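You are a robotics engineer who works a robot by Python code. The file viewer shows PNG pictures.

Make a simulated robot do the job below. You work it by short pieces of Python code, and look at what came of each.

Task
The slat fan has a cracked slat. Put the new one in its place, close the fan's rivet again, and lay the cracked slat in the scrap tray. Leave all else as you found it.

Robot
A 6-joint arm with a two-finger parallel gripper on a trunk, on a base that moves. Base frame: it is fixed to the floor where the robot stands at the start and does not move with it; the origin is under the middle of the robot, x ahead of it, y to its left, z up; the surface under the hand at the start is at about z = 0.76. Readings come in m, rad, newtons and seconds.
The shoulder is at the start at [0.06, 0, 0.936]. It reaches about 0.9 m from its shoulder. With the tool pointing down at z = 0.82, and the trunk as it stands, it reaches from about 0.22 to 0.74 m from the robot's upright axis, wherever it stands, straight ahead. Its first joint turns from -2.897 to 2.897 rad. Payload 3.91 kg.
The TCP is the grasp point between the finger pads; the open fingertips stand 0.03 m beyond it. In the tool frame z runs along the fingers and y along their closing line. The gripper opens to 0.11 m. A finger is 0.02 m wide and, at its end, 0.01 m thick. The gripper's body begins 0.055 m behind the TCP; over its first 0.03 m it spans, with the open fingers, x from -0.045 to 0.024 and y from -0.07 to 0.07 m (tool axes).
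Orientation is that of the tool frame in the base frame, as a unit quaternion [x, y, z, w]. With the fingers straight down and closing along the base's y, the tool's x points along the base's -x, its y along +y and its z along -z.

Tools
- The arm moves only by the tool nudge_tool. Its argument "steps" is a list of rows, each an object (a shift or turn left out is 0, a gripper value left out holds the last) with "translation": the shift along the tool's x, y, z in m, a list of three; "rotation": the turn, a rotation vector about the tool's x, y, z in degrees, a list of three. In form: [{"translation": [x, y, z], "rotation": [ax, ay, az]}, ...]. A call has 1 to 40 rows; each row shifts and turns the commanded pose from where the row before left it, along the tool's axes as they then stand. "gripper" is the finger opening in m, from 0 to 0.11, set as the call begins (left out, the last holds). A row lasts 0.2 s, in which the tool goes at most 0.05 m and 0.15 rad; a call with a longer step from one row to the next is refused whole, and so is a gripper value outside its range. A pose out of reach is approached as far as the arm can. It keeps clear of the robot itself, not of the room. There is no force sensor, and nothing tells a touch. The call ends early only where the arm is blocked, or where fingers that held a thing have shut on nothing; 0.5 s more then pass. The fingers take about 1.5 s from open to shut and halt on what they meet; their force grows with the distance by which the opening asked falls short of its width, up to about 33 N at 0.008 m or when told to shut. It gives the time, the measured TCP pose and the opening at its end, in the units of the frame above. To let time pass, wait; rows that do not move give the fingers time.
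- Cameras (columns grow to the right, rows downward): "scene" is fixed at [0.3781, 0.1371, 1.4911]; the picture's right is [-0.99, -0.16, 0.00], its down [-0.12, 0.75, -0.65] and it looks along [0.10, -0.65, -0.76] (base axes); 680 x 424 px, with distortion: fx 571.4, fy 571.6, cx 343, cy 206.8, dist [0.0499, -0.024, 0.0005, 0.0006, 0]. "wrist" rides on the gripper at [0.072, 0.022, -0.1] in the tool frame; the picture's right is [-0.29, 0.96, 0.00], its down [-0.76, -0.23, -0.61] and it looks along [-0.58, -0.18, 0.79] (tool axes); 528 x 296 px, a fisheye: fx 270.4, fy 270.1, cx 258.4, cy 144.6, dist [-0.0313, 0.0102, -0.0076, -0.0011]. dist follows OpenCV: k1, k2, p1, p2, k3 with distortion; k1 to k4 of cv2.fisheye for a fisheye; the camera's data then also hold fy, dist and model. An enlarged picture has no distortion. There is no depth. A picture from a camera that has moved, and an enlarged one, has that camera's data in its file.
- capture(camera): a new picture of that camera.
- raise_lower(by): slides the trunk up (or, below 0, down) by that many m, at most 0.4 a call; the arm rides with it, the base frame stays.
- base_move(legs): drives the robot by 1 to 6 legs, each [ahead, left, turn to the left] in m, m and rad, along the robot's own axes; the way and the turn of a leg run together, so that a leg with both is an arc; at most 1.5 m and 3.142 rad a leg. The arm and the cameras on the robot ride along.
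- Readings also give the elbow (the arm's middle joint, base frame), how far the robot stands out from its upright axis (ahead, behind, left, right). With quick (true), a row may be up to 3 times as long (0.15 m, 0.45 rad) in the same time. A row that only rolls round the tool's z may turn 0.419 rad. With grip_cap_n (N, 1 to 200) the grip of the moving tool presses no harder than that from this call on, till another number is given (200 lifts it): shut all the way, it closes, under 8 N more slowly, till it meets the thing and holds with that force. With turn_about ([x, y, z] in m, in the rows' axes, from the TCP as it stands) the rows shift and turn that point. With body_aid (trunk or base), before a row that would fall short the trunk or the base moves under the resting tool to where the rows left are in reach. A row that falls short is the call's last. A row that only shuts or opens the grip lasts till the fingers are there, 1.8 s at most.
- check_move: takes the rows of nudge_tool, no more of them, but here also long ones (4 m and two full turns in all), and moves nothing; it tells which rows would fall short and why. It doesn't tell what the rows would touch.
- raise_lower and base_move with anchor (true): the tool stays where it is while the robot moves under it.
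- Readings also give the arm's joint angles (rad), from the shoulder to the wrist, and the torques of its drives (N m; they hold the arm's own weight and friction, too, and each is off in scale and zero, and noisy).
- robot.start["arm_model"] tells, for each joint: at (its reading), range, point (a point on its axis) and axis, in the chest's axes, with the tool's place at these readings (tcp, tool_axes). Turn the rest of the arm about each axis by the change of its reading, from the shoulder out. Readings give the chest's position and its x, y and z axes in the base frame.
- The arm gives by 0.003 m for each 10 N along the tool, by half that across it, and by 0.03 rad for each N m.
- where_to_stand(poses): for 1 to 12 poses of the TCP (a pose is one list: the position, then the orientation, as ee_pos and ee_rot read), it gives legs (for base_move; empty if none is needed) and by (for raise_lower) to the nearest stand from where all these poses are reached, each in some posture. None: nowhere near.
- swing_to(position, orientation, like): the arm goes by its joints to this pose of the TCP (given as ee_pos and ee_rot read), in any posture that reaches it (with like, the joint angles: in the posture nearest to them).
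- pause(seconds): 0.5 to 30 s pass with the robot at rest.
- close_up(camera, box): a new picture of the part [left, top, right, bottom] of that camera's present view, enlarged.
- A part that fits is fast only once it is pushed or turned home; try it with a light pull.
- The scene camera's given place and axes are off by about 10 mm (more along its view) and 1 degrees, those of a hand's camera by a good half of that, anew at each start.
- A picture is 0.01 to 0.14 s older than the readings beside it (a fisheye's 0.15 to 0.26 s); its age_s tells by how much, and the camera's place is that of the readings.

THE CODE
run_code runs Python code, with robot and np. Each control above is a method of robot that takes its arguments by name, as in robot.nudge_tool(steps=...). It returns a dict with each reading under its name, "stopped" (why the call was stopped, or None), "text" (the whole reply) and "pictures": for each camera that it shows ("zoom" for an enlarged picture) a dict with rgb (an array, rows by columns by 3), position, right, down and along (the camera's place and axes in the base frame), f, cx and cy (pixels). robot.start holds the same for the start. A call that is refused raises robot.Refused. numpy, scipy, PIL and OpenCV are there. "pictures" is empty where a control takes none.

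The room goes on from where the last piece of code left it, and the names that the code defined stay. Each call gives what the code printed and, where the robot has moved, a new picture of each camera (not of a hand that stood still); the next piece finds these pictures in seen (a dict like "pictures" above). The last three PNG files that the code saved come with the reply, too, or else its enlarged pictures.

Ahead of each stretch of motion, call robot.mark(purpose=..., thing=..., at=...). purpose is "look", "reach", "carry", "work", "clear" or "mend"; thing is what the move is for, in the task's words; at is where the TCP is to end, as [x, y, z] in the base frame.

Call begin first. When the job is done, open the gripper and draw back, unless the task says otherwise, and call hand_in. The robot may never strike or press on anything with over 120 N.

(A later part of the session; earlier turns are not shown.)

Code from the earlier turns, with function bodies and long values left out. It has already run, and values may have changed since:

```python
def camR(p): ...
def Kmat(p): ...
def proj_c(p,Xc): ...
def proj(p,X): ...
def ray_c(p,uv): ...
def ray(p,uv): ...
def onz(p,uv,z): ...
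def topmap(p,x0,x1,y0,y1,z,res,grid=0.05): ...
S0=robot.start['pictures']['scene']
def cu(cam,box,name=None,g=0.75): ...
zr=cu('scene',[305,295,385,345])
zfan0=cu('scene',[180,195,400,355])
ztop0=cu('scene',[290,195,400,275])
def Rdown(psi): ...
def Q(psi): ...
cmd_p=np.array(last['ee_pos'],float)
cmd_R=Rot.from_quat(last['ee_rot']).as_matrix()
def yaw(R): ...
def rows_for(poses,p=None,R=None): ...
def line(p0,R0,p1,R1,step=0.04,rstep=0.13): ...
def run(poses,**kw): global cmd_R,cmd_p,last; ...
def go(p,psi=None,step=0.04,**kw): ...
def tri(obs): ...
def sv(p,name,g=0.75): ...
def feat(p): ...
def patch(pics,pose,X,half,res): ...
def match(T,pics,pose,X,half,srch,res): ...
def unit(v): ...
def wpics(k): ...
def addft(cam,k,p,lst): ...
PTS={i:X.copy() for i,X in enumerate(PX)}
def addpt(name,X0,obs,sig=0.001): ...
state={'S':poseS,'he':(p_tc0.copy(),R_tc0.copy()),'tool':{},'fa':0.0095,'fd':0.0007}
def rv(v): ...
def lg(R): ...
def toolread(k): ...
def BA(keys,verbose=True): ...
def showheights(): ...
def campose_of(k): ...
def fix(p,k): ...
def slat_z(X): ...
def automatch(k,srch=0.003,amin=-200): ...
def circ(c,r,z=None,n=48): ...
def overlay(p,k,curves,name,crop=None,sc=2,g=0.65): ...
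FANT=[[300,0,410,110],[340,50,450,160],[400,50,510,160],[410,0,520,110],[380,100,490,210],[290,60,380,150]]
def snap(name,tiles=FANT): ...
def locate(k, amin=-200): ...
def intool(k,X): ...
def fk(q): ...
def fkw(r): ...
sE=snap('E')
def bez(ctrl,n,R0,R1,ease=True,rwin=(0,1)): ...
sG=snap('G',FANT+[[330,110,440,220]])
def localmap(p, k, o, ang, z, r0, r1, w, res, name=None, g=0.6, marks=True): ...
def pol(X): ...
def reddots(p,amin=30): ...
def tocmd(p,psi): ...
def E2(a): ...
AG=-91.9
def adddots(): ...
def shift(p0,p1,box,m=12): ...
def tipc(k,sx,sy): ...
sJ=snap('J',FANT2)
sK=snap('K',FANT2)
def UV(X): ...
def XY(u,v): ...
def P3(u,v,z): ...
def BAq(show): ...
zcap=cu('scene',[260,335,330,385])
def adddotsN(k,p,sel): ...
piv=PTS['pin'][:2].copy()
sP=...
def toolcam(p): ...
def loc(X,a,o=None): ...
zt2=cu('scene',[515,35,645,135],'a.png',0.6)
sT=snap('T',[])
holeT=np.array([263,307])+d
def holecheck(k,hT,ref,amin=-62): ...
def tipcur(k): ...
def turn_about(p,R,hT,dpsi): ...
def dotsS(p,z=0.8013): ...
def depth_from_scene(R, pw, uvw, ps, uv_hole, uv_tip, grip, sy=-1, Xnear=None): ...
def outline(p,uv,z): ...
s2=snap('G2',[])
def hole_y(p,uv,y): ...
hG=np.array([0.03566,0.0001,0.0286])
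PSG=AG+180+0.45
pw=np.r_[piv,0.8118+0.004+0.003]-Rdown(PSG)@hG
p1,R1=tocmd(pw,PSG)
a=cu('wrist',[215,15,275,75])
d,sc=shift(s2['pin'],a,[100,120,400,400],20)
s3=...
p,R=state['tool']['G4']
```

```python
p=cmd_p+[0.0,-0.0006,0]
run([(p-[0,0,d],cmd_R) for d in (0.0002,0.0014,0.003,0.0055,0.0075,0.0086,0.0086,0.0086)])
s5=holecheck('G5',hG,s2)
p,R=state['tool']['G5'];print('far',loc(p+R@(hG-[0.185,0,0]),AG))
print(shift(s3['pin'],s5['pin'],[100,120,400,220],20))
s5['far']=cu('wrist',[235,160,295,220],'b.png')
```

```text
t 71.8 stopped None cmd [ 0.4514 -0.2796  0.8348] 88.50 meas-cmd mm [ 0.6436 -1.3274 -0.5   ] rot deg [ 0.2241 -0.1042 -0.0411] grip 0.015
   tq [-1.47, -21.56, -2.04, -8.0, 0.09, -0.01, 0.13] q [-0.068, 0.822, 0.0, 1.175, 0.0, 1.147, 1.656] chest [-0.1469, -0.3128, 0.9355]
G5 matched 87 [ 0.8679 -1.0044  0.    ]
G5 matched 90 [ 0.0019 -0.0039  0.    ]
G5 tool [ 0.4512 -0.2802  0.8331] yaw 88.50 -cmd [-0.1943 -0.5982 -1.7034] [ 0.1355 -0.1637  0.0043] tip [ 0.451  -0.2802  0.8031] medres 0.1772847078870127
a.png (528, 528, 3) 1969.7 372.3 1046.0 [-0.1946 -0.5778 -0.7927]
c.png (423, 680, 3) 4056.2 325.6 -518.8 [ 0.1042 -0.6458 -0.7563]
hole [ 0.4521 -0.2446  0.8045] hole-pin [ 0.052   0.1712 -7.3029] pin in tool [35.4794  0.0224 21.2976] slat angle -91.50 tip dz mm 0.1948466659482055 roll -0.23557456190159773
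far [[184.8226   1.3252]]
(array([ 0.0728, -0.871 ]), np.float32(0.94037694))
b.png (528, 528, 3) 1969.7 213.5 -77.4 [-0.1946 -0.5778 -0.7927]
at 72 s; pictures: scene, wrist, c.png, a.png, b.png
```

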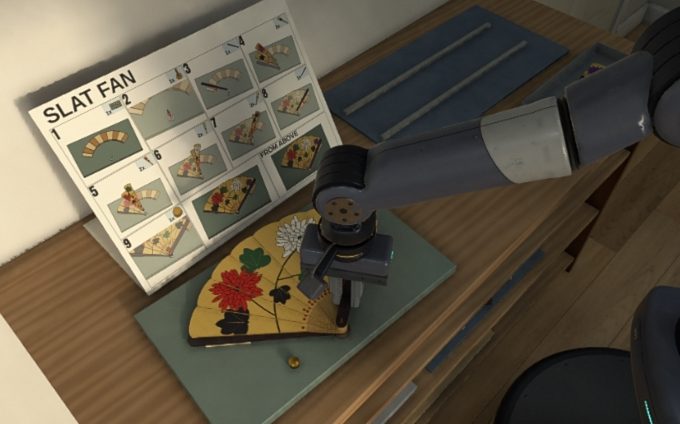

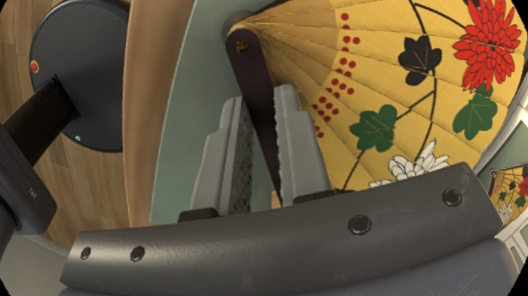

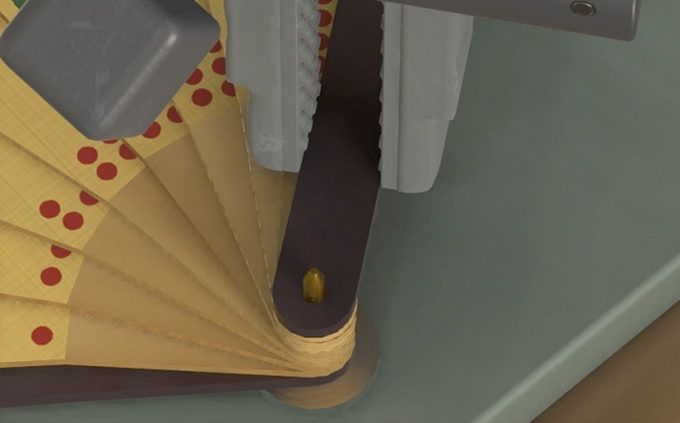

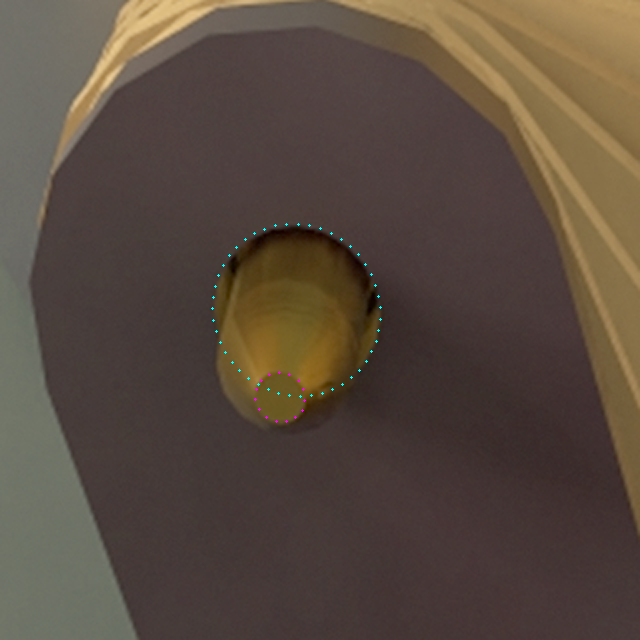

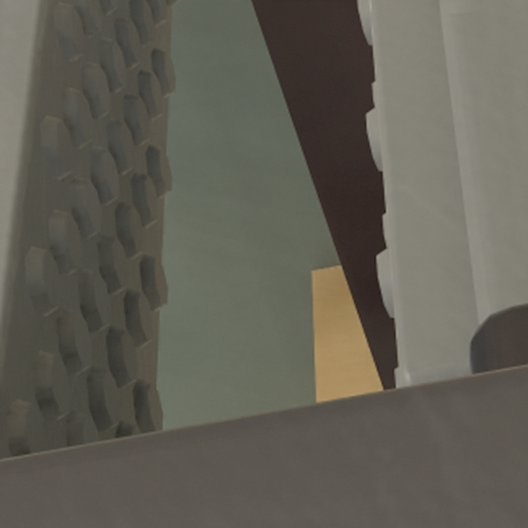

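```python
sv(zcap,'a.png')
robot.mark(purpose='clear',thing='top guard of the fan',at=(cmd_p+[0,0,0.03]).tolist())
run([(cmd_p,cmd_R)],gripper=0.027)
z=cu('scene',[300,280,390,340],'b.png');print(shift(s5['scf'],z,[265,230,375,350]))
pG,RGt=state['tool']['G'];print(pG+RGt@np.array([0.0005,0,0.022]))
print(proj(fix(zcap,'S'),pG+RGt@np.array([0.0005,0,0.022])))
```

```text
t 72.4 stopped None cmd [ 0.4514 -0.2796  0.8348] 88.50 meas-cmd mm [ 0.5436 -0.9274 -0.3   ] rot deg [ 0.1419 -0.1842 -0.1231] grip 0.027
   tq [-1.46, -22.13, -1.97, -8.6, 0.13, 0.07, 0.12] q [-0.068, 0.822, 0.0, 1.173, 0.0, 1.148, 1.658] chest [-0.1468, -0.3128, 0.9355]
b.png (423, 680, 3) 4056.2 325.6 -518.8 [ 0.1042 -0.6458 -0.7563]
(array([ 0.0782, -0.6189]), np.float32(0.99574906))
[ 0.5053 -0.1846  0.7876]
[[329.0197 224.5663]]
at 72 s; pictures: scene, wrist, a.png, b.png
```

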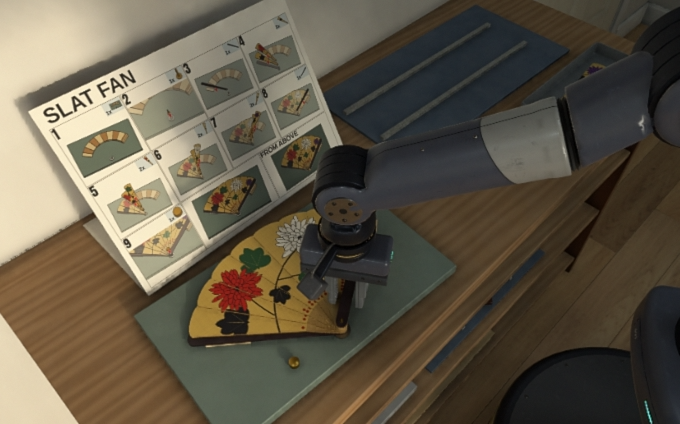

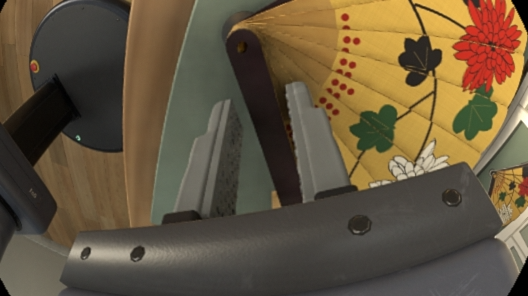

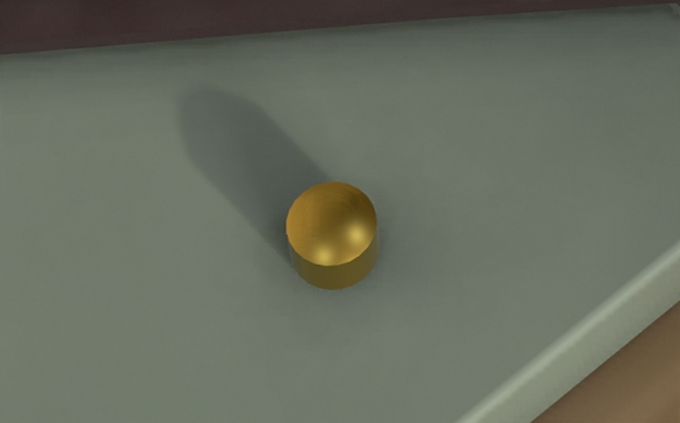

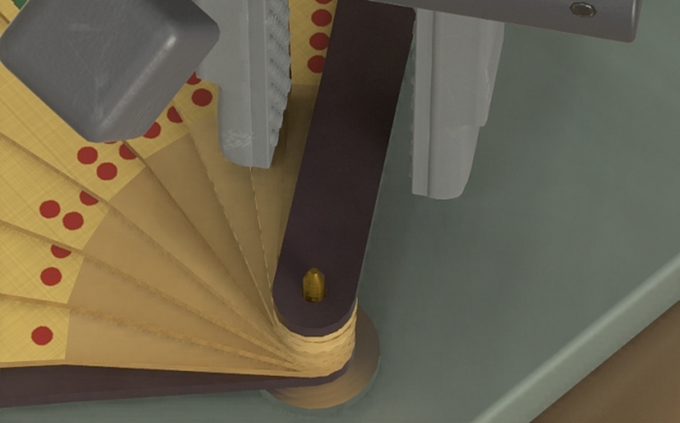

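```python
cp=onz(fix(zcap,'S'),[331.5,223.5],0.7875)[0];print(cp)
OFFC=np.array([0.0005,-0.0011,-0.0007])
pc=np.r_[cp[:2],0.7875+0.0232]-OFFC;Rc=Rdown(88.3)
robot.mark(purpose='reach',thing='rivet cap',at=pc.tolist())
path=bez([cmd_p,cmd_p+[0,0,0.035],cmd_p+[0,0,0.045],pc+[0,0,0.07],pc+[0,0,0.05],pc+[0,0,0.004]],8,cmd_R,Rc)+[(pc+[0,0,0.001],Rc)]+[(pc,Rc)]*3
print(np.array([p for p,_ in path]))
run(path,gripper=0.027)
s6=snap('C1',FANT+[[330,110,440,220]]);locate('C1',-62);print('cap in tool',intool('C1',cp)*1000)
s6['cap']=cu('wrist',[225,75,305,155],'a.png')
s6['scf']=cu('scene',[255,325,345,390],'c.png')
```

```text
[ 0.505  -0.1849  0.7875]
[[ 0.4515 -0.2793  0.8456]
 [ 0.4555 -0.2721  0.863 ]
 [ 0.4671 -0.2511  0.8717]
 [ 0.4811 -0.226   0.8719]
 [ 0.4944 -0.2019  0.8641]
 [ 0.5028 -0.1868  0.8457]
 [ 0.5044 -0.1839  0.8262]
 [ 0.5045 -0.1838  0.8154]
 [ 0.5045 -0.1838  0.8124]
 [ 0.5045 -0.1838  0.8114]
 [ 0.5045 -0.1838  0.8114]
 [ 0.5045 -0.1838  0.8114]]
t 74.9 stopped None cmd [ 0.5045 -0.1838  0.8114] 88.30 meas-cmd mm [-0.0786  0.5583 -0.4   ] rot deg [ 0.2417 -0.0846 -0.3233] grip 0.027
   tq [-1.65, -25.41, -2.39, -8.52, 0.05, 0.11, 0.14] q [-0.223, 1.026, 0.0, 0.862, 0.0, 1.257, 1.813] chest [-0.1467, -0.3126, 0.9355]
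C1 matched 10 [ 1.3549 -1.3007  0.    ]
C1 matched 12 [-0.0067  0.0066  0.    ]
C1 tool [ 0.5035 -0.1827  0.8097] yaw 88.54 -cmd [-1.0239  1.0739 -1.6604] [ 0.2415 -0.0518 -0.2357] tip [ 0.5033 -0.1827  0.7797] medres 0.17809086099223234
cap in tool [-2.1143  1.6727 22.2346]
a.png (528, 528, 3) 1726.7 219.3 461.0 [-0.1945 -0.5781 -0.7924]
c.png (423, 680, 3) 3756.9 621.9 -774.2 [ 0.1042 -0.6458 -0.7563]
at 75 s; pictures: scene, wrist, a.png, c.png
```

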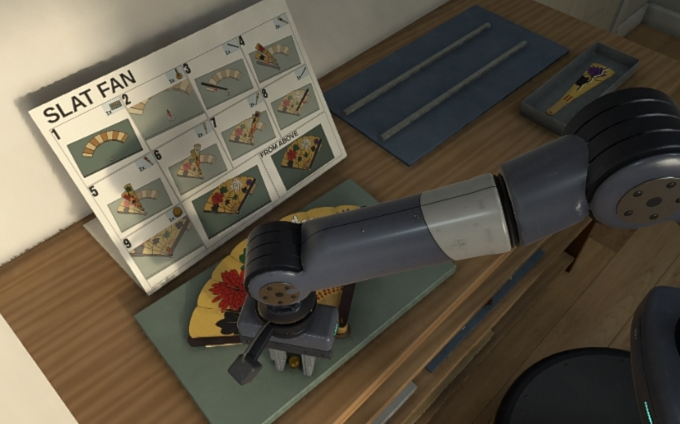

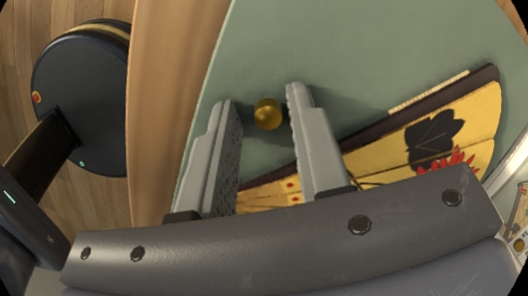

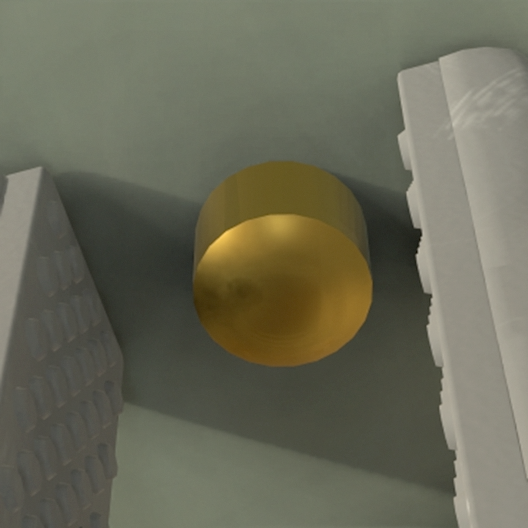

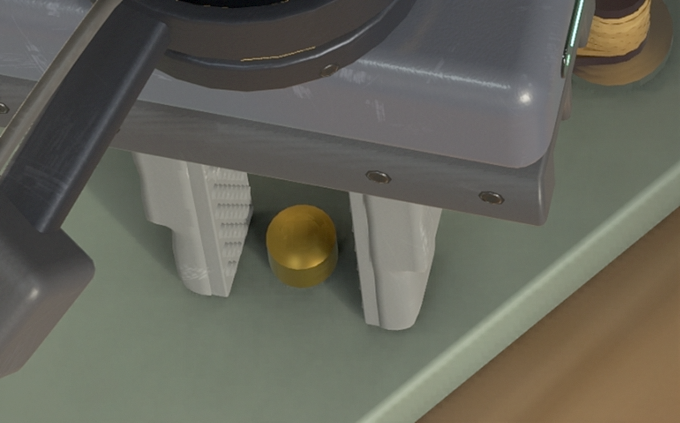

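```python
p=cmd_p+[0.0011,-0.0016,0.0006]
run([(p,cmd_R)])
run([(p,cmd_R)],gripper=0.0)
s7=snap('C2',FANT+[[330,110,440,220]]);locate('C2',-62);print('cap in tool',intool('C2',cp)*1000)
s7['cap']=cu('wrist',[225,75,305,155],'a.png')
s7['scf']=cu('scene',[255,325,345,390],'c.png')
print(shift(sG['cap'],s7['cap'],[180,135,300,360],30))
```

```text
t 75.6 stopped None cmd [ 0.5056 -0.1854  0.812 ] 88.30 meas-cmd mm [-0.8786 -0.5417 -0.8   ] rot deg [ 0.2419 -0.0846 -0.2413] grip 0.027
   tq [-1.06, -25.22, -2.4, -8.05, -0.03, 0.04, 0.18] q [-0.218, 1.026, 0.0, 0.86, 0.0, 1.258, 1.808] chest [-0.1467, -0.3126, 0.9355]
t 76.1 stopped None cmd [ 0.5056 -0.1854  0.812 ] 88.30 meas-cmd mm [-1.2786 -0.2417 -0.4   ] rot deg [-0.2419  0.0846 -0.2413] grip 0.013
   tq [-1.22, -23.71, -2.04, -8.89, 0.09, 0.06, 0.2] q [-0.22, 1.021, 0.0, 0.871, 0.0, 1.246, 1.81] chest [-0.1467, -0.3126, 0.9356]
C2 matched 17 [ 0.9259 -0.8765  0.    ]
C2 matched 17 [ 0.0103 -0.0068  0.    ]
C2 tool [ 0.5039 -0.1851  0.8107] yaw 88.51 -cmd [-1.7211  0.3026 -1.2875] [-0.1793  0.0416 -0.2148] tip [ 0.504  -0.185   0.7807] medres 0.1693198519651477
cap in tool [ 0.2096  1.043  23.216 ]
a.png (528, 528, 3) 1726.7 219.3 461.0 [-0.1889 -0.5775 -0.7941]
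c.png (423, 680, 3) 3756.9 621.9 -774.2 [ 0.1042 -0.6458 -0.7563]
(array([  5.3456, -10.7774]), np.float32(0.97629523))
at 76 s; pictures: scene, wrist, a.png, c.png
```

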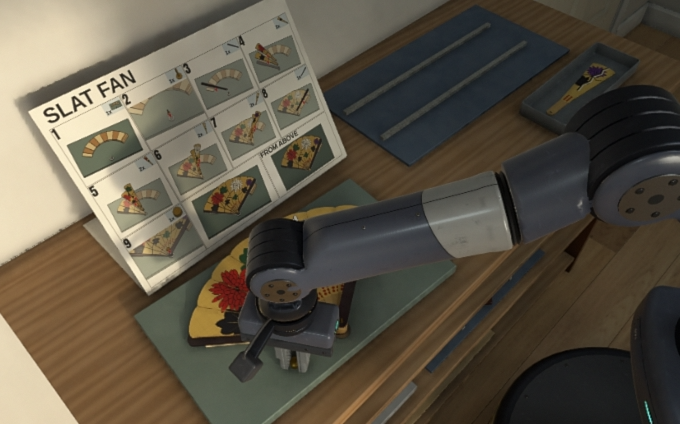

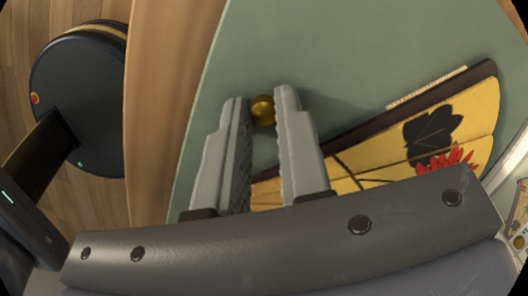

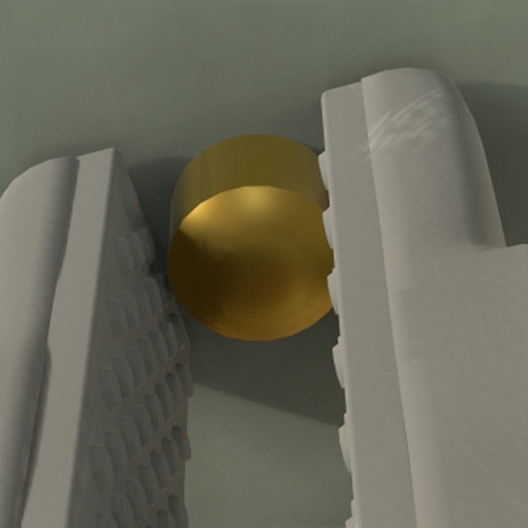

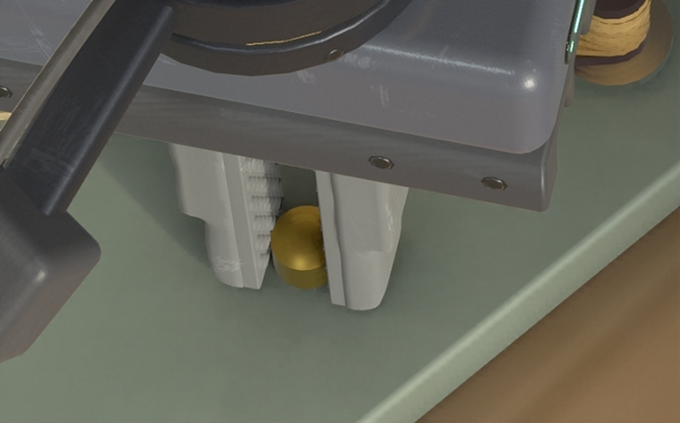

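```python
cT=np.array([0.0003,0.0,0.0232])
OFF=np.array([-0.0003,-0.0009,-0.0015]);ROFF=rv(np.radians([-0.05,-0.15,-0.05]))
p1,R1=tocmd(np.r_[piv,0.8118+0.003+0.008]-Rdown(88.3)@cT,88.3)
robot.mark(purpose='carry',thing='rivet cap',at=p1.tolist())
path=bez([cmd_p,cmd_p+[0,0,0.045],cmd_p+[0,0,0.065],p1+[0,0,0.03],p1+[0,0,0.003]],7,cmd_R,R1)+[(p1+[0,0,0.0008],R1)]+[(p1,R1)]*3
print(np.array([p for p,_ in path]))
run(path)
def capcheck(k):
    s=snap(k,FANT);p,R=locate(k,-62)
    s['cap']=cu('wrist',[225,75,305,155]);s['scf']=cu('scene',[305,295,385,345],'c.png')
    d,sc=shift(sE['cap'],s['cap'],[175,150,305,360],30)
    c=hole_y(s['cap'],proj(toolcam(sE['cap']),intool('E',PTS['cap']))[0]+d,intool('E',PTS['cap'])[1])
    c2=onz(toolcam(s['cap']),proj(toolcam(sE['cap']),intool('E',PTS['cap']))[0]+d,cT[2])[0]
    print('shift',d,sc,'cap in tool',c*1000,c2*1000)
    h=p+R@c2;print('cap top',h,'minus home',(h-PTS['cap'])*1000,'tilt',np.degrees(R[:2,2]))
    overlay(s['cap'],k,[circ(h,0.007),circ(h,0.007,h[2]-0.008)],'a.png',[110,80,390,380],2)
    overlay(s['scf'],'S',[circ(h,0.007),circ(h,0.007,h[2]-0.008)],'b.png',[230,90,400,300],4)
    return s
s8=capcheck('C3')
```

```text
[[ 0.5055 -0.1854  0.8219]
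 [ 0.5044 -0.1866  0.8401]
 [ 0.4969 -0.195   0.8601]
 [ 0.4814 -0.2121  0.8688]
 [ 0.4658 -0.2293  0.8675]
 [ 0.4549 -0.2413  0.8594]
 [ 0.4523 -0.2441  0.8505]
 [ 0.4523 -0.2441  0.8483]
 [ 0.4523 -0.2441  0.8475]
 [ 0.4523 -0.2441  0.8475]
 [ 0.4523 -0.2441  0.8475]]
t 78.4 stopped None cmd [ 0.4523 -0.2441  0.8475] 88.25 meas-cmd mm [ 0.4813 -2.0744 -0.5   ] rot deg [-0.2117 -0.1476 -0.2916] grip 0.0129
   tq [-1.93, -22.22, -1.95, -8.39, 0.03, 0.07, 0.24] q [-0.131, 0.812, 0.0, 1.152, 0.0, 1.176, 1.721] chest [-0.1469, -0.3127, 0.9355]
C3 matched 92 [ 0.8877 -0.5319  0.    ]
C3 matched 99 [-0.0008  0.0018  0.    ]
C3 tool [ 0.4517 -0.2455  0.8461] yaw 88.52 -cmd [-0.6558 -1.3661 -1.3884] [-0.1855 -0.1584 -0.2714] tip [ 0.4517 -0.2455  0.8161] medres 0.17198408705583942
c.png (423, 680, 3) 4864.2 322.8 -749.1 [ 0.1042 -0.6458 -0.7563]
shift [  2.3069 -11.3218] 0.95330805 cap in tool [-0.0989  0.0004 24.101 ] [ 0.4288  0.1459 23.2   ]
cap top [ 0.4519 -0.2451  0.8229] minus home [-0.1772 -0.5015  8.5443] tilt [ 0.1355 -0.0121]
at 78 s; pictures: scene, wrist, c.png, a.png, b.png
```

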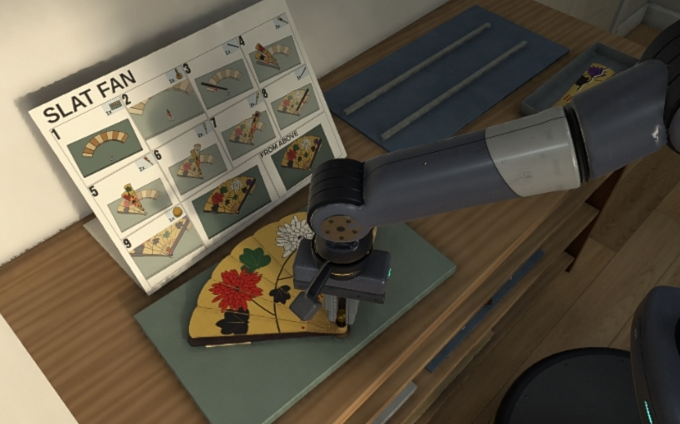

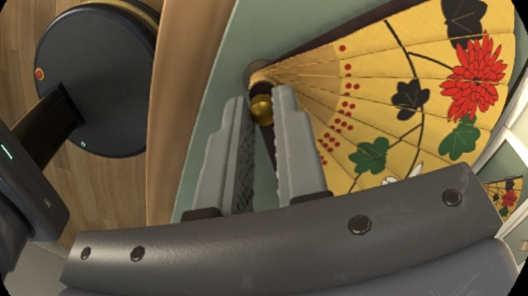

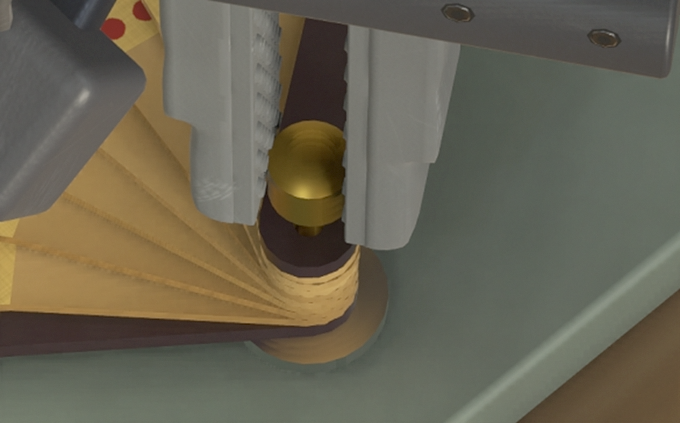

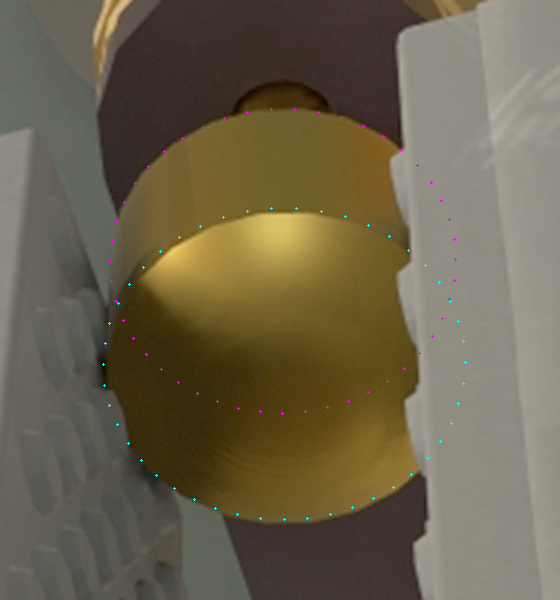

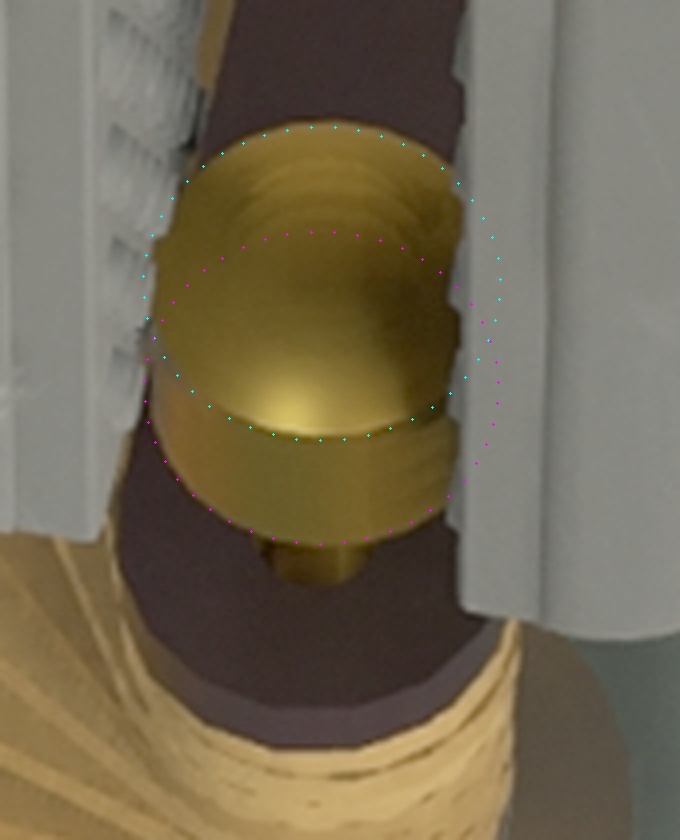

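```python
p=cmd_p+[0.0003,0.0003,0]
robot.mark(purpose='work',thing='rivet cap',at=[float(p[0]),float(p[1]),0.8375])
run([(p-[0,0,d],cmd_R) for d in (0.0015,0.003,0.0045,0.006,0.0075,0.009,0.0105,0.0115,0.0115,0.0115)])
s9=capcheck('C4')
print('scene shift vs. home',shift(sE['scf'],s9['scf'],[278,145,335,258],20))
```

```text
t 80.5 stopped None cmd [ 0.4526 -0.2438  0.836 ] 88.25 meas-cmd mm [-1.9187 -0.6744  4.5   ] rot deg [-0.6979 -0.1402 -0.2922] grip 0.0129
   tq [-1.91, -17.76, -2.11, -5.53, 0.2, 0.38, 0.16] q [-0.133, 0.82, 0.0, 1.161, 0.0, 1.152, 1.724] chest [-0.1472, -0.3128, 0.9356]
C4 matched 90 [-0.5456 -0.0989  0.    ]
C4 matched 93 [0.0031 0.0017 0.    ]
C4 tool [ 0.4519 -0.2445  0.8391] yaw 88.50 -cmd [-0.7345 -0.7027  3.0568] [-0.5425 -0.1299 -0.2555] tip [ 0.4521 -0.2445  0.8091] medres 0.17445792167947174
c.png (423, 680, 3) 4864.2 322.8 -749.1 [ 0.1042 -0.6458 -0.7563]
shift [  1.8089 -11.2764] 0.9815343 cap in tool [ 0.0471  0.0004 23.8632] [ 0.4355  0.1077 23.2   ]
cap top [ 0.4522 -0.2441  0.8159] minus home [0.1512 0.477  1.4911] tilt [0.4931 0.0062]
scene shift vs. home (array([-0.278 , -2.1048]), np.float32(0.9897312))
at 81 s; pictures: scene, wrist, c.png, a.png, b.png
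```

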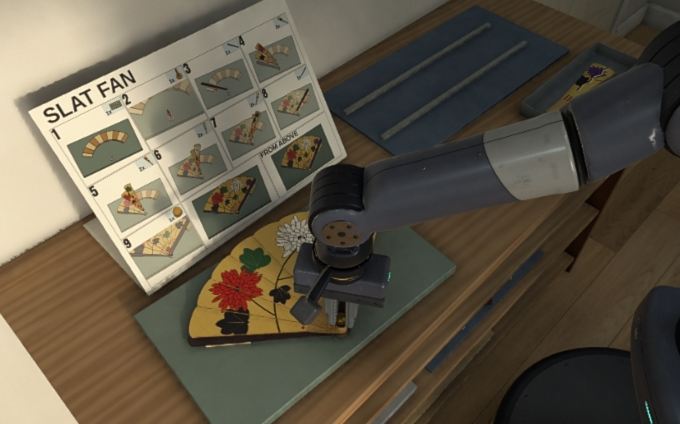

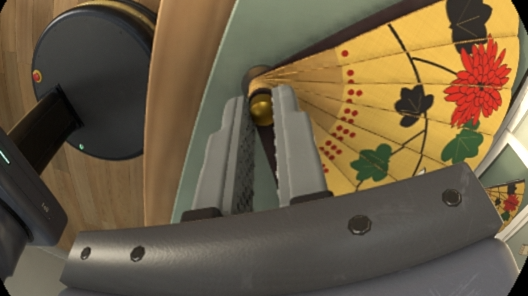

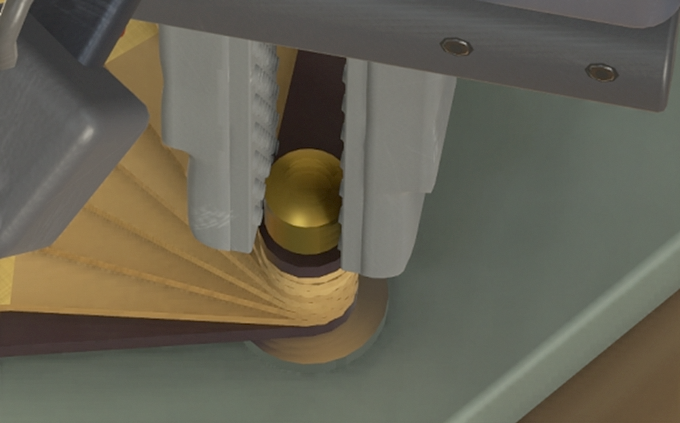

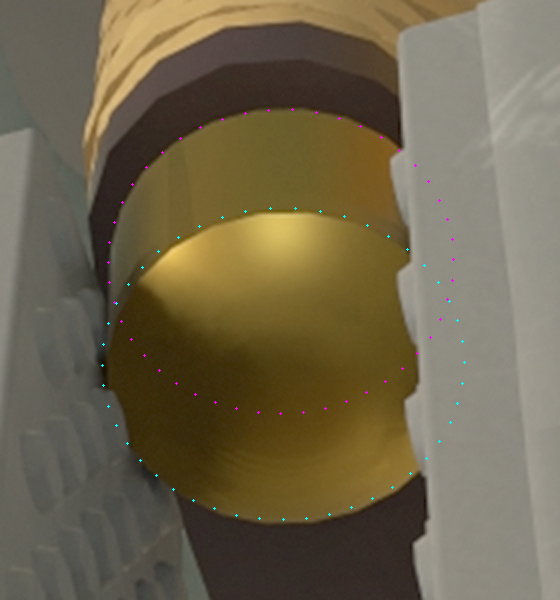

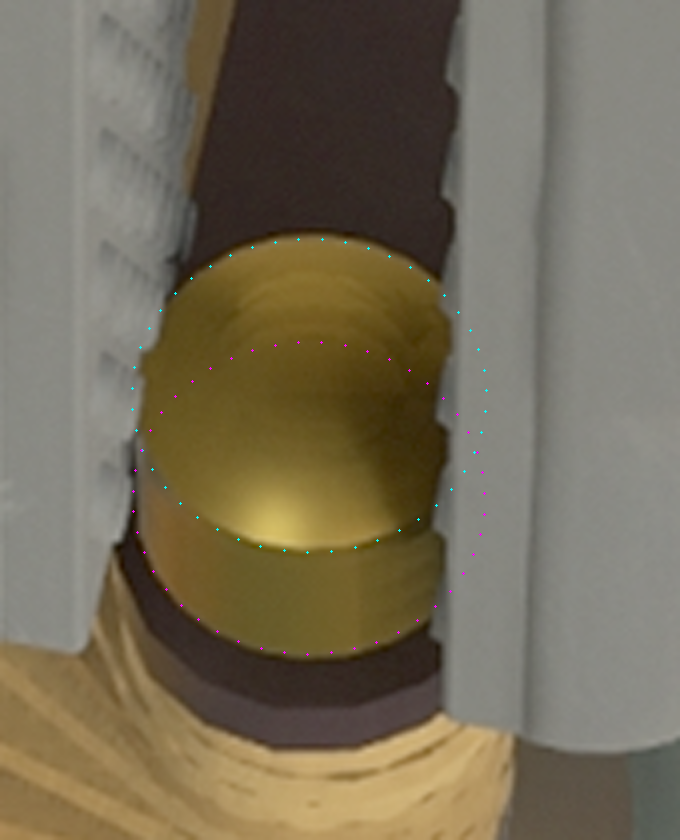

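```python
p=cmd_p.copy()
run([(p-[0,0,d],cmd_R) for d in (0.0015,0.003,0.0045,0.0045,0.0045)])
s10=capcheck('C5')
print('scene shift vs. home',shift(sE['scf'],s10['scf'],[278,145,335,258],20))
```

```text
t 81.6 stopped None cmd [ 0.4526 -0.2438  0.8315] 88.25 meas-cmd mm [-0.9187 -0.9744  7.    ] rot deg [-0.6979 -0.1402 -0.2922] grip 0.0129
   tq [-1.73, -12.91, -2.32, -3.15, 0.29, 0.21, 0.16] q [-0.133, 0.82, 0.0, 1.162, -0.002, 1.147, 1.724] chest [-0.148, -0.3135, 0.9357]
C5 matched 90 [-0.2741 -0.1825  0.    ]
C5 matched 92 [-0.0021  0.0047  0.    ]
C5 tool [ 0.4516 -0.2446  0.8381] yaw 88.51 -cmd [-0.9736 -0.8124  6.5987] [-0.6899 -0.1532 -0.256 ] tip [ 0.452  -0.2446  0.8081] medres 0.15761054237987498
c.png (423, 680, 3) 4864.2 322.8 -749.1 [ 0.1042 -0.6458 -0.7563]
shift [  1.8928 -11.1429] 0.9814642 cap in tool [ 0.0228  0.0004 23.8818] [ 0.4222  0.1107 23.2   ]
cap top [ 0.452  -0.2442  0.8149] minus home [-0.026   0.3427  0.5337] tilt [ 0.6398 -0.0212]
scene shift vs. home (array([0.8188, 0.2423]), np.float32(0.9906909))
at 82 s; pictures: scene, wrist, c.png, a.png, b.png
```

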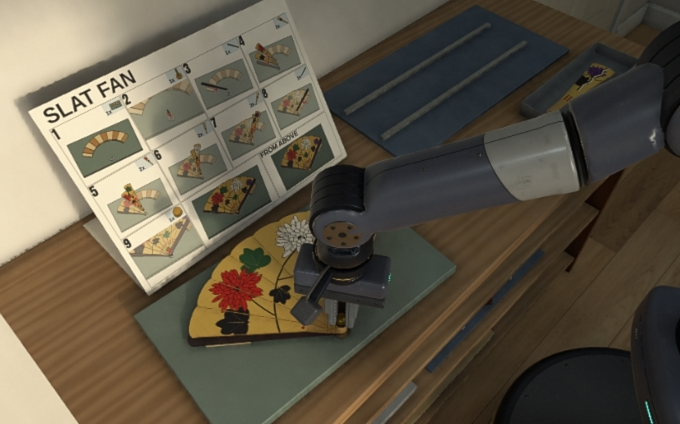

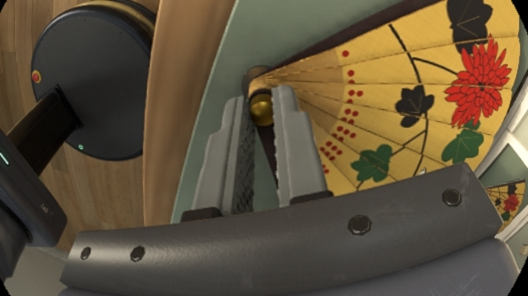

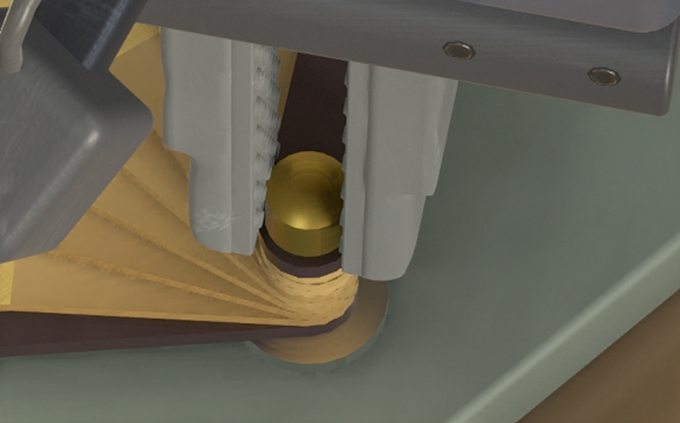

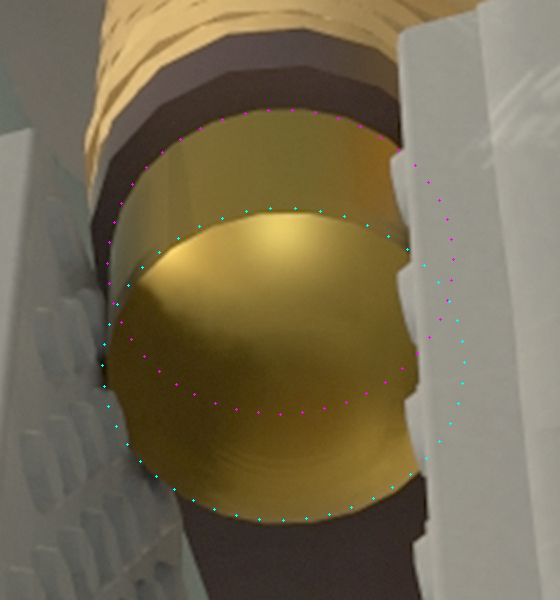

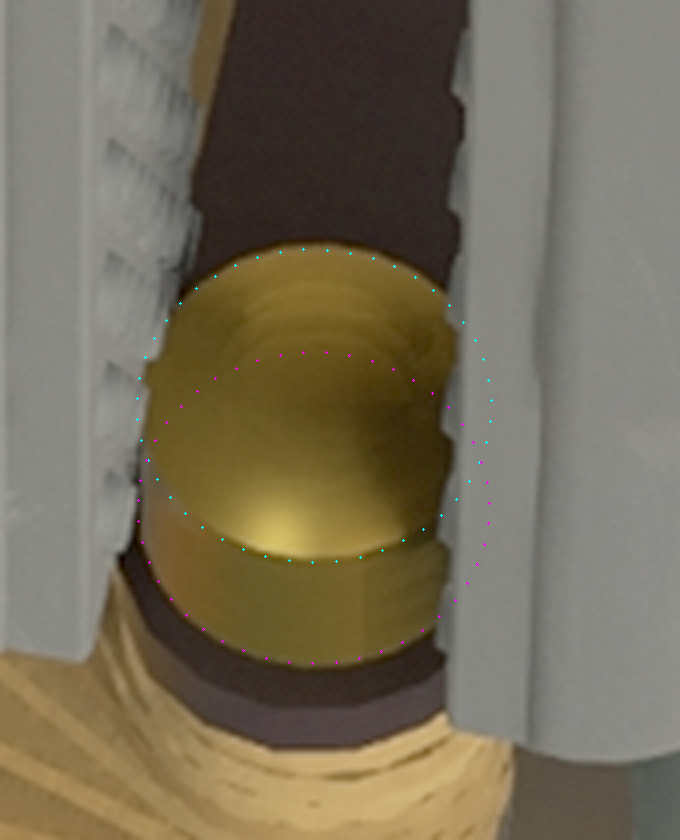

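```python
p=cmd_p.copy()
run([(p-[0,0,d],cmd_R) for d in (0.0015,0.003,0.003)])
za=cu('scene',[305,295,385,345]);print('pressed vs. home',shift(sE['scf'],za,[278,145,335,258],20))
run([(np.r_[p[:2],z],cmd_R) for z in (0.833,0.837,0.8395,0.8411,0.8411,0.8411)])
s11=capcheck('C6')
print('pulled vs. home',shift(sE['scf'],s11['scf'],[278,145,335,258],20))
print('stack',shift(sE['scf'],s11['scf'],[230,295,390,380],8))
```

```text
t 82.5 stopped None cmd [ 0.4526 -0.2438  0.8285] 88.25 meas-cmd mm [-0.7187 -0.9744  9.7   ] rot deg [-0.6979 -0.1402 -0.2922] grip 0.0129
   tq [-2.27, -9.49, -1.79, -2.86, 0.2, -0.52, 0.21] q [-0.133, 0.824, 0.0, 1.159, 0.0, 1.15, 1.724] chest [-0.1485, -0.3135, 0.9358]
pressed vs. home (array([-0.1167,  0.4197]), np.float32(0.98873574))
t 83.8 stopped None cmd [ 0.4526 -0.2438  0.8411] 88.25 meas-cmd mm [-0.6187 -0.8744 -3.    ] rot deg [-0.2967 -0.3894 -0.1295] grip 0.0129
   tq [-2.23, -23.32, -1.72, -9.11, 0.28, 0.14, 0.18] q [-0.133, 0.822, 0.0, 1.159, -0.002, 1.155, 1.724] chest [-0.1464, -0.3131, 0.9365]
C6 matched 88 [ 0.2649 -0.0939  0.    ]
C6 matched 92 [0.0016 0.0021 0.    ]
C6 tool [ 0.452  -0.2445  0.8376] yaw 88.48 -cmd [-0.6652 -0.7025 -3.4653] [-0.2541 -0.1907 -0.2302] tip [ 0.4521 -0.2446  0.8076] medres 0.16385652518084254
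c.png (423, 680, 3) 4864.2 322.8 -749.1 [ 0.1042 -0.6458 -0.7563]
shift [ 2.0838 -7.8052] 0.98514396 cap in tool [-0.027   0.0004 23.4643] [ 0.1285  0.0433 23.2   ]
cap top [ 0.4521 -0.2444  0.8144] minus home [0.0307 0.1505 0.0672] tilt [ 0.2031 -0.0464]
pulled vs. home (array([0.0003, 0.5174]), np.float32(0.9879035))
stack (array([-0.0132,  0.0145]), np.float32(0.9988774))
at 84 s; pictures: scene, wrist, c.png, a.png, b.png
```

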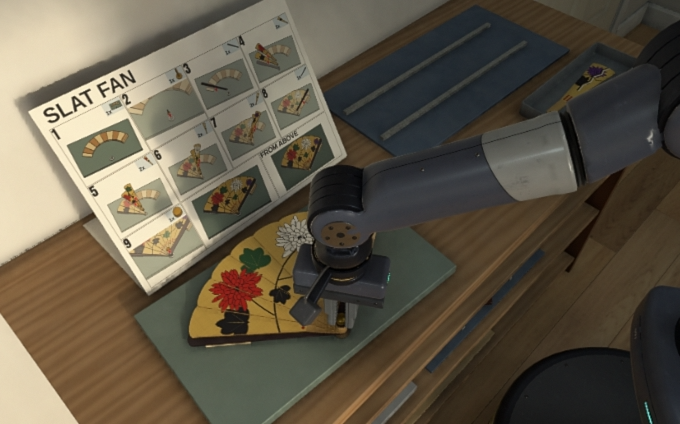

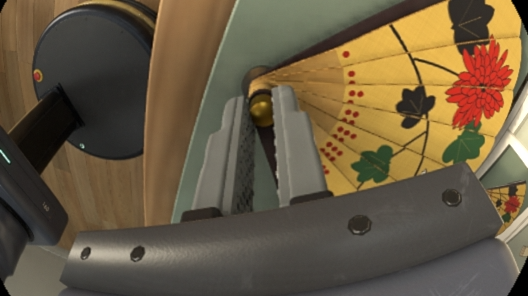

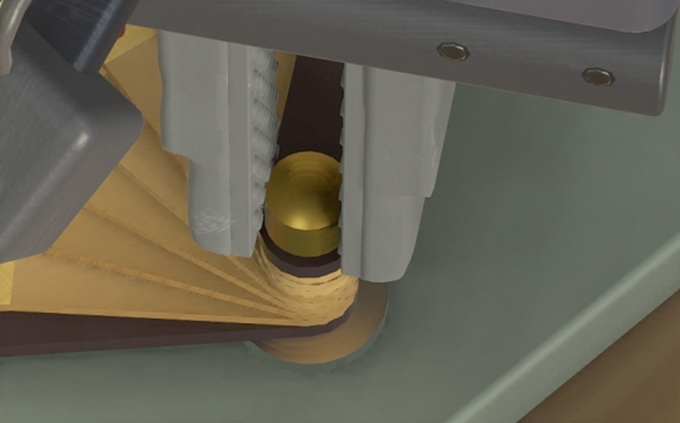

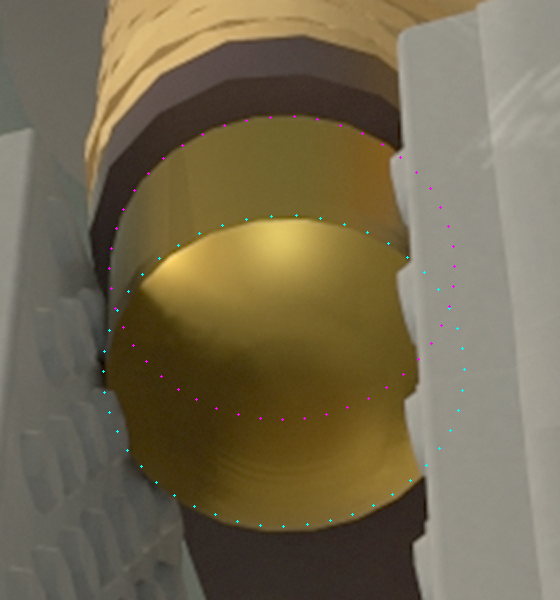

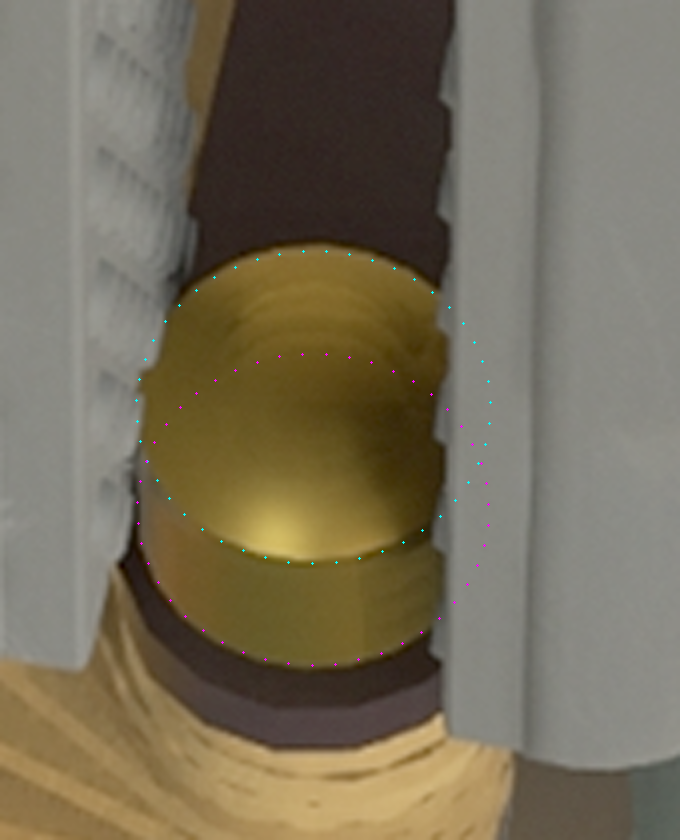

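```python
pe=np.array([0.28,-0.33,0.94])
robot.mark(purpose='clear',thing='rivet cap',at=pe.tolist())
run([(cmd_p,cmd_R)],gripper=0.03)
path=bez([cmd_p,cmd_p+[0,0,0.06],cmd_p+[-0.02,-0.01,0.1],pe],9,cmd_R,cmd_R)+[(pe,cmd_R)]
run(path,gripper=0.08)
ze0=cu('scene',[180,195,400,355],'a.png');ze1=cu('scene',[305,295,385,345],'b.png');ze2=cu('scene',[290,195,400,275],'c.png')
print('cap',shift(zr,ze1,[255,140,365,285],10))
print('guard tip',shift(ztop0,ze2,[415,45,505,115],15),'flower',shift(ztop0,ze2,[305,85,365,180],15),'white',shift(ztop0,ze2,[150,110,245,290],10))
print('red',shift(zfan0,ze0,[130,190,270,370],10),'green',shift(zfan0,ze0,[200,130,300,200],10))
Se=robot.capture(camera='scene')['pictures']['scene']
print('sheet',shift(S0,Se,[60,60,260,200],8),'mat',shift(S0,Se,[470,10,540,60],8))
ze3=cu('scene',[515,35,645,135]);print('tray',shift(zt2,ze3,[80,250,320,410],8))
```

```text
t 84.6 stopped None cmd [ 0.4526 -0.2438  0.8411] 88.25 meas-cmd mm [-0.5187 -1.1744 -1.8   ] rot deg [-0.1245  0.2563 -0.2916] grip 0.03
   tq [-1.49, -21.21, -2.11, -8.54, 0.03, 0.11, 0.16] q [-0.131, 0.822, 0.0, 1.157, 0.009, 1.161, 1.717] chest [-0.1467, -0.313, 0.9367]
t 87.4 stopped None cmd [ 0.28 -0.33  0.94] 88.25 meas-cmd mm [ 0.6 -0.8  1.7] rot deg [-0.1245  0.2563 -0.2916] grip 0.0801
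   tq [-1.61, -12.26, -2.07, -8.68, 0.07, 0.04, 0.18] q [0.044, 0.265, 0.0, 1.674, 0.007, 1.204, 1.545] chest [-0.1479, -0.3127, 0.9349]
a.png (423, 680, 3) 1518.2 480.1 31.3 [ 0.1042 -0.6458 -0.7563]
b.png (423, 680, 3) 4864.2 322.8 -749.1 [ 0.1042 -0.6458 -0.7563]
c.png (423, 680, 3) 3028.6 329.5 62.4 [ 0.1042 -0.6458 -0.7563]
cap (array([-0.1291, -0.0258]), np.float32(0.9626084))
guard tip (array([-5.3308, -0.7654]), np.float32(0.9848654)) flower (array([-1.988 , -0.4796]), np.float32(0.9226145)) white (array([-0.0495,  0.3299]), np.float32(0.9789171))
red (array([ 0.0011, -0.0045]), np.float32(0.99914294)) green (array([0.0187, 0.0021]), np.float32(0.9985978))
sheet (array([0.0135, 0.0008]), np.float32(0.98898274)) mat (array([ 0.2013, -0.7575]), np.float32(0.7248768))
tray (array([ 8, -8]), np.float32(0.22754215))
at 87 s; pictures: scene, wrist, a.png, b.png, c.png
```

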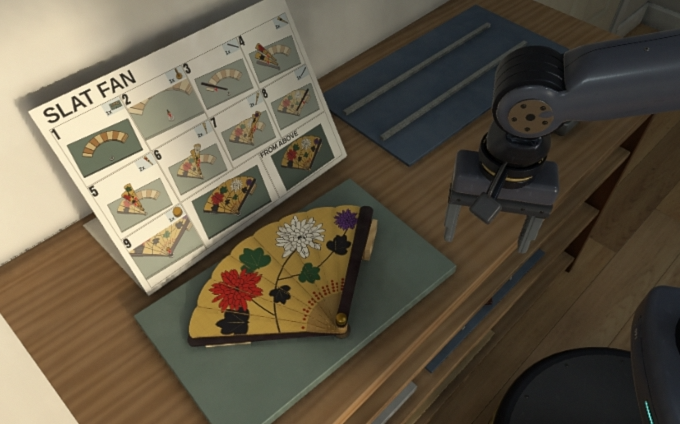

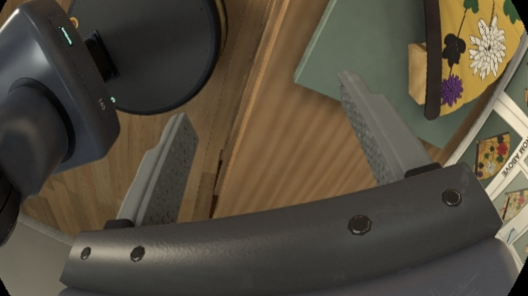

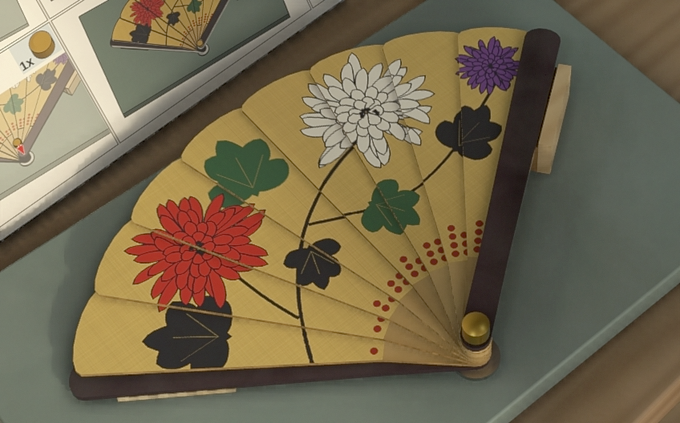

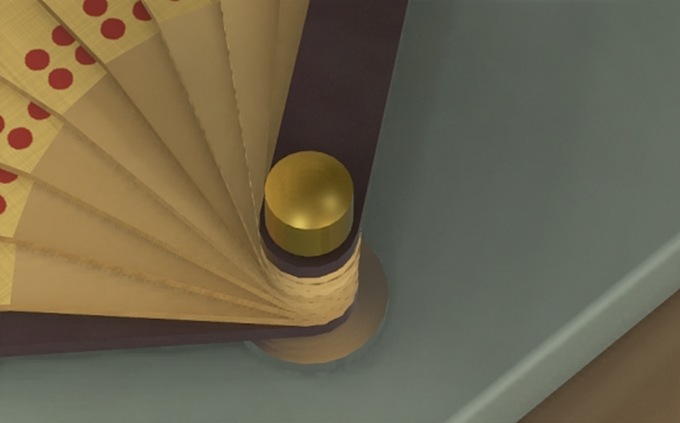

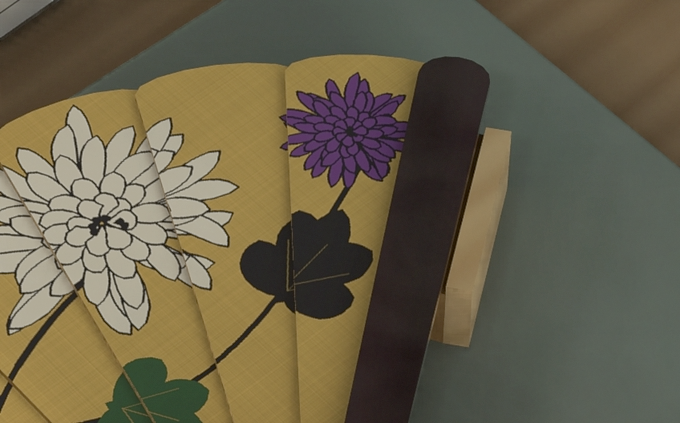

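Request:
hand_in()

```text
Handed in.
```

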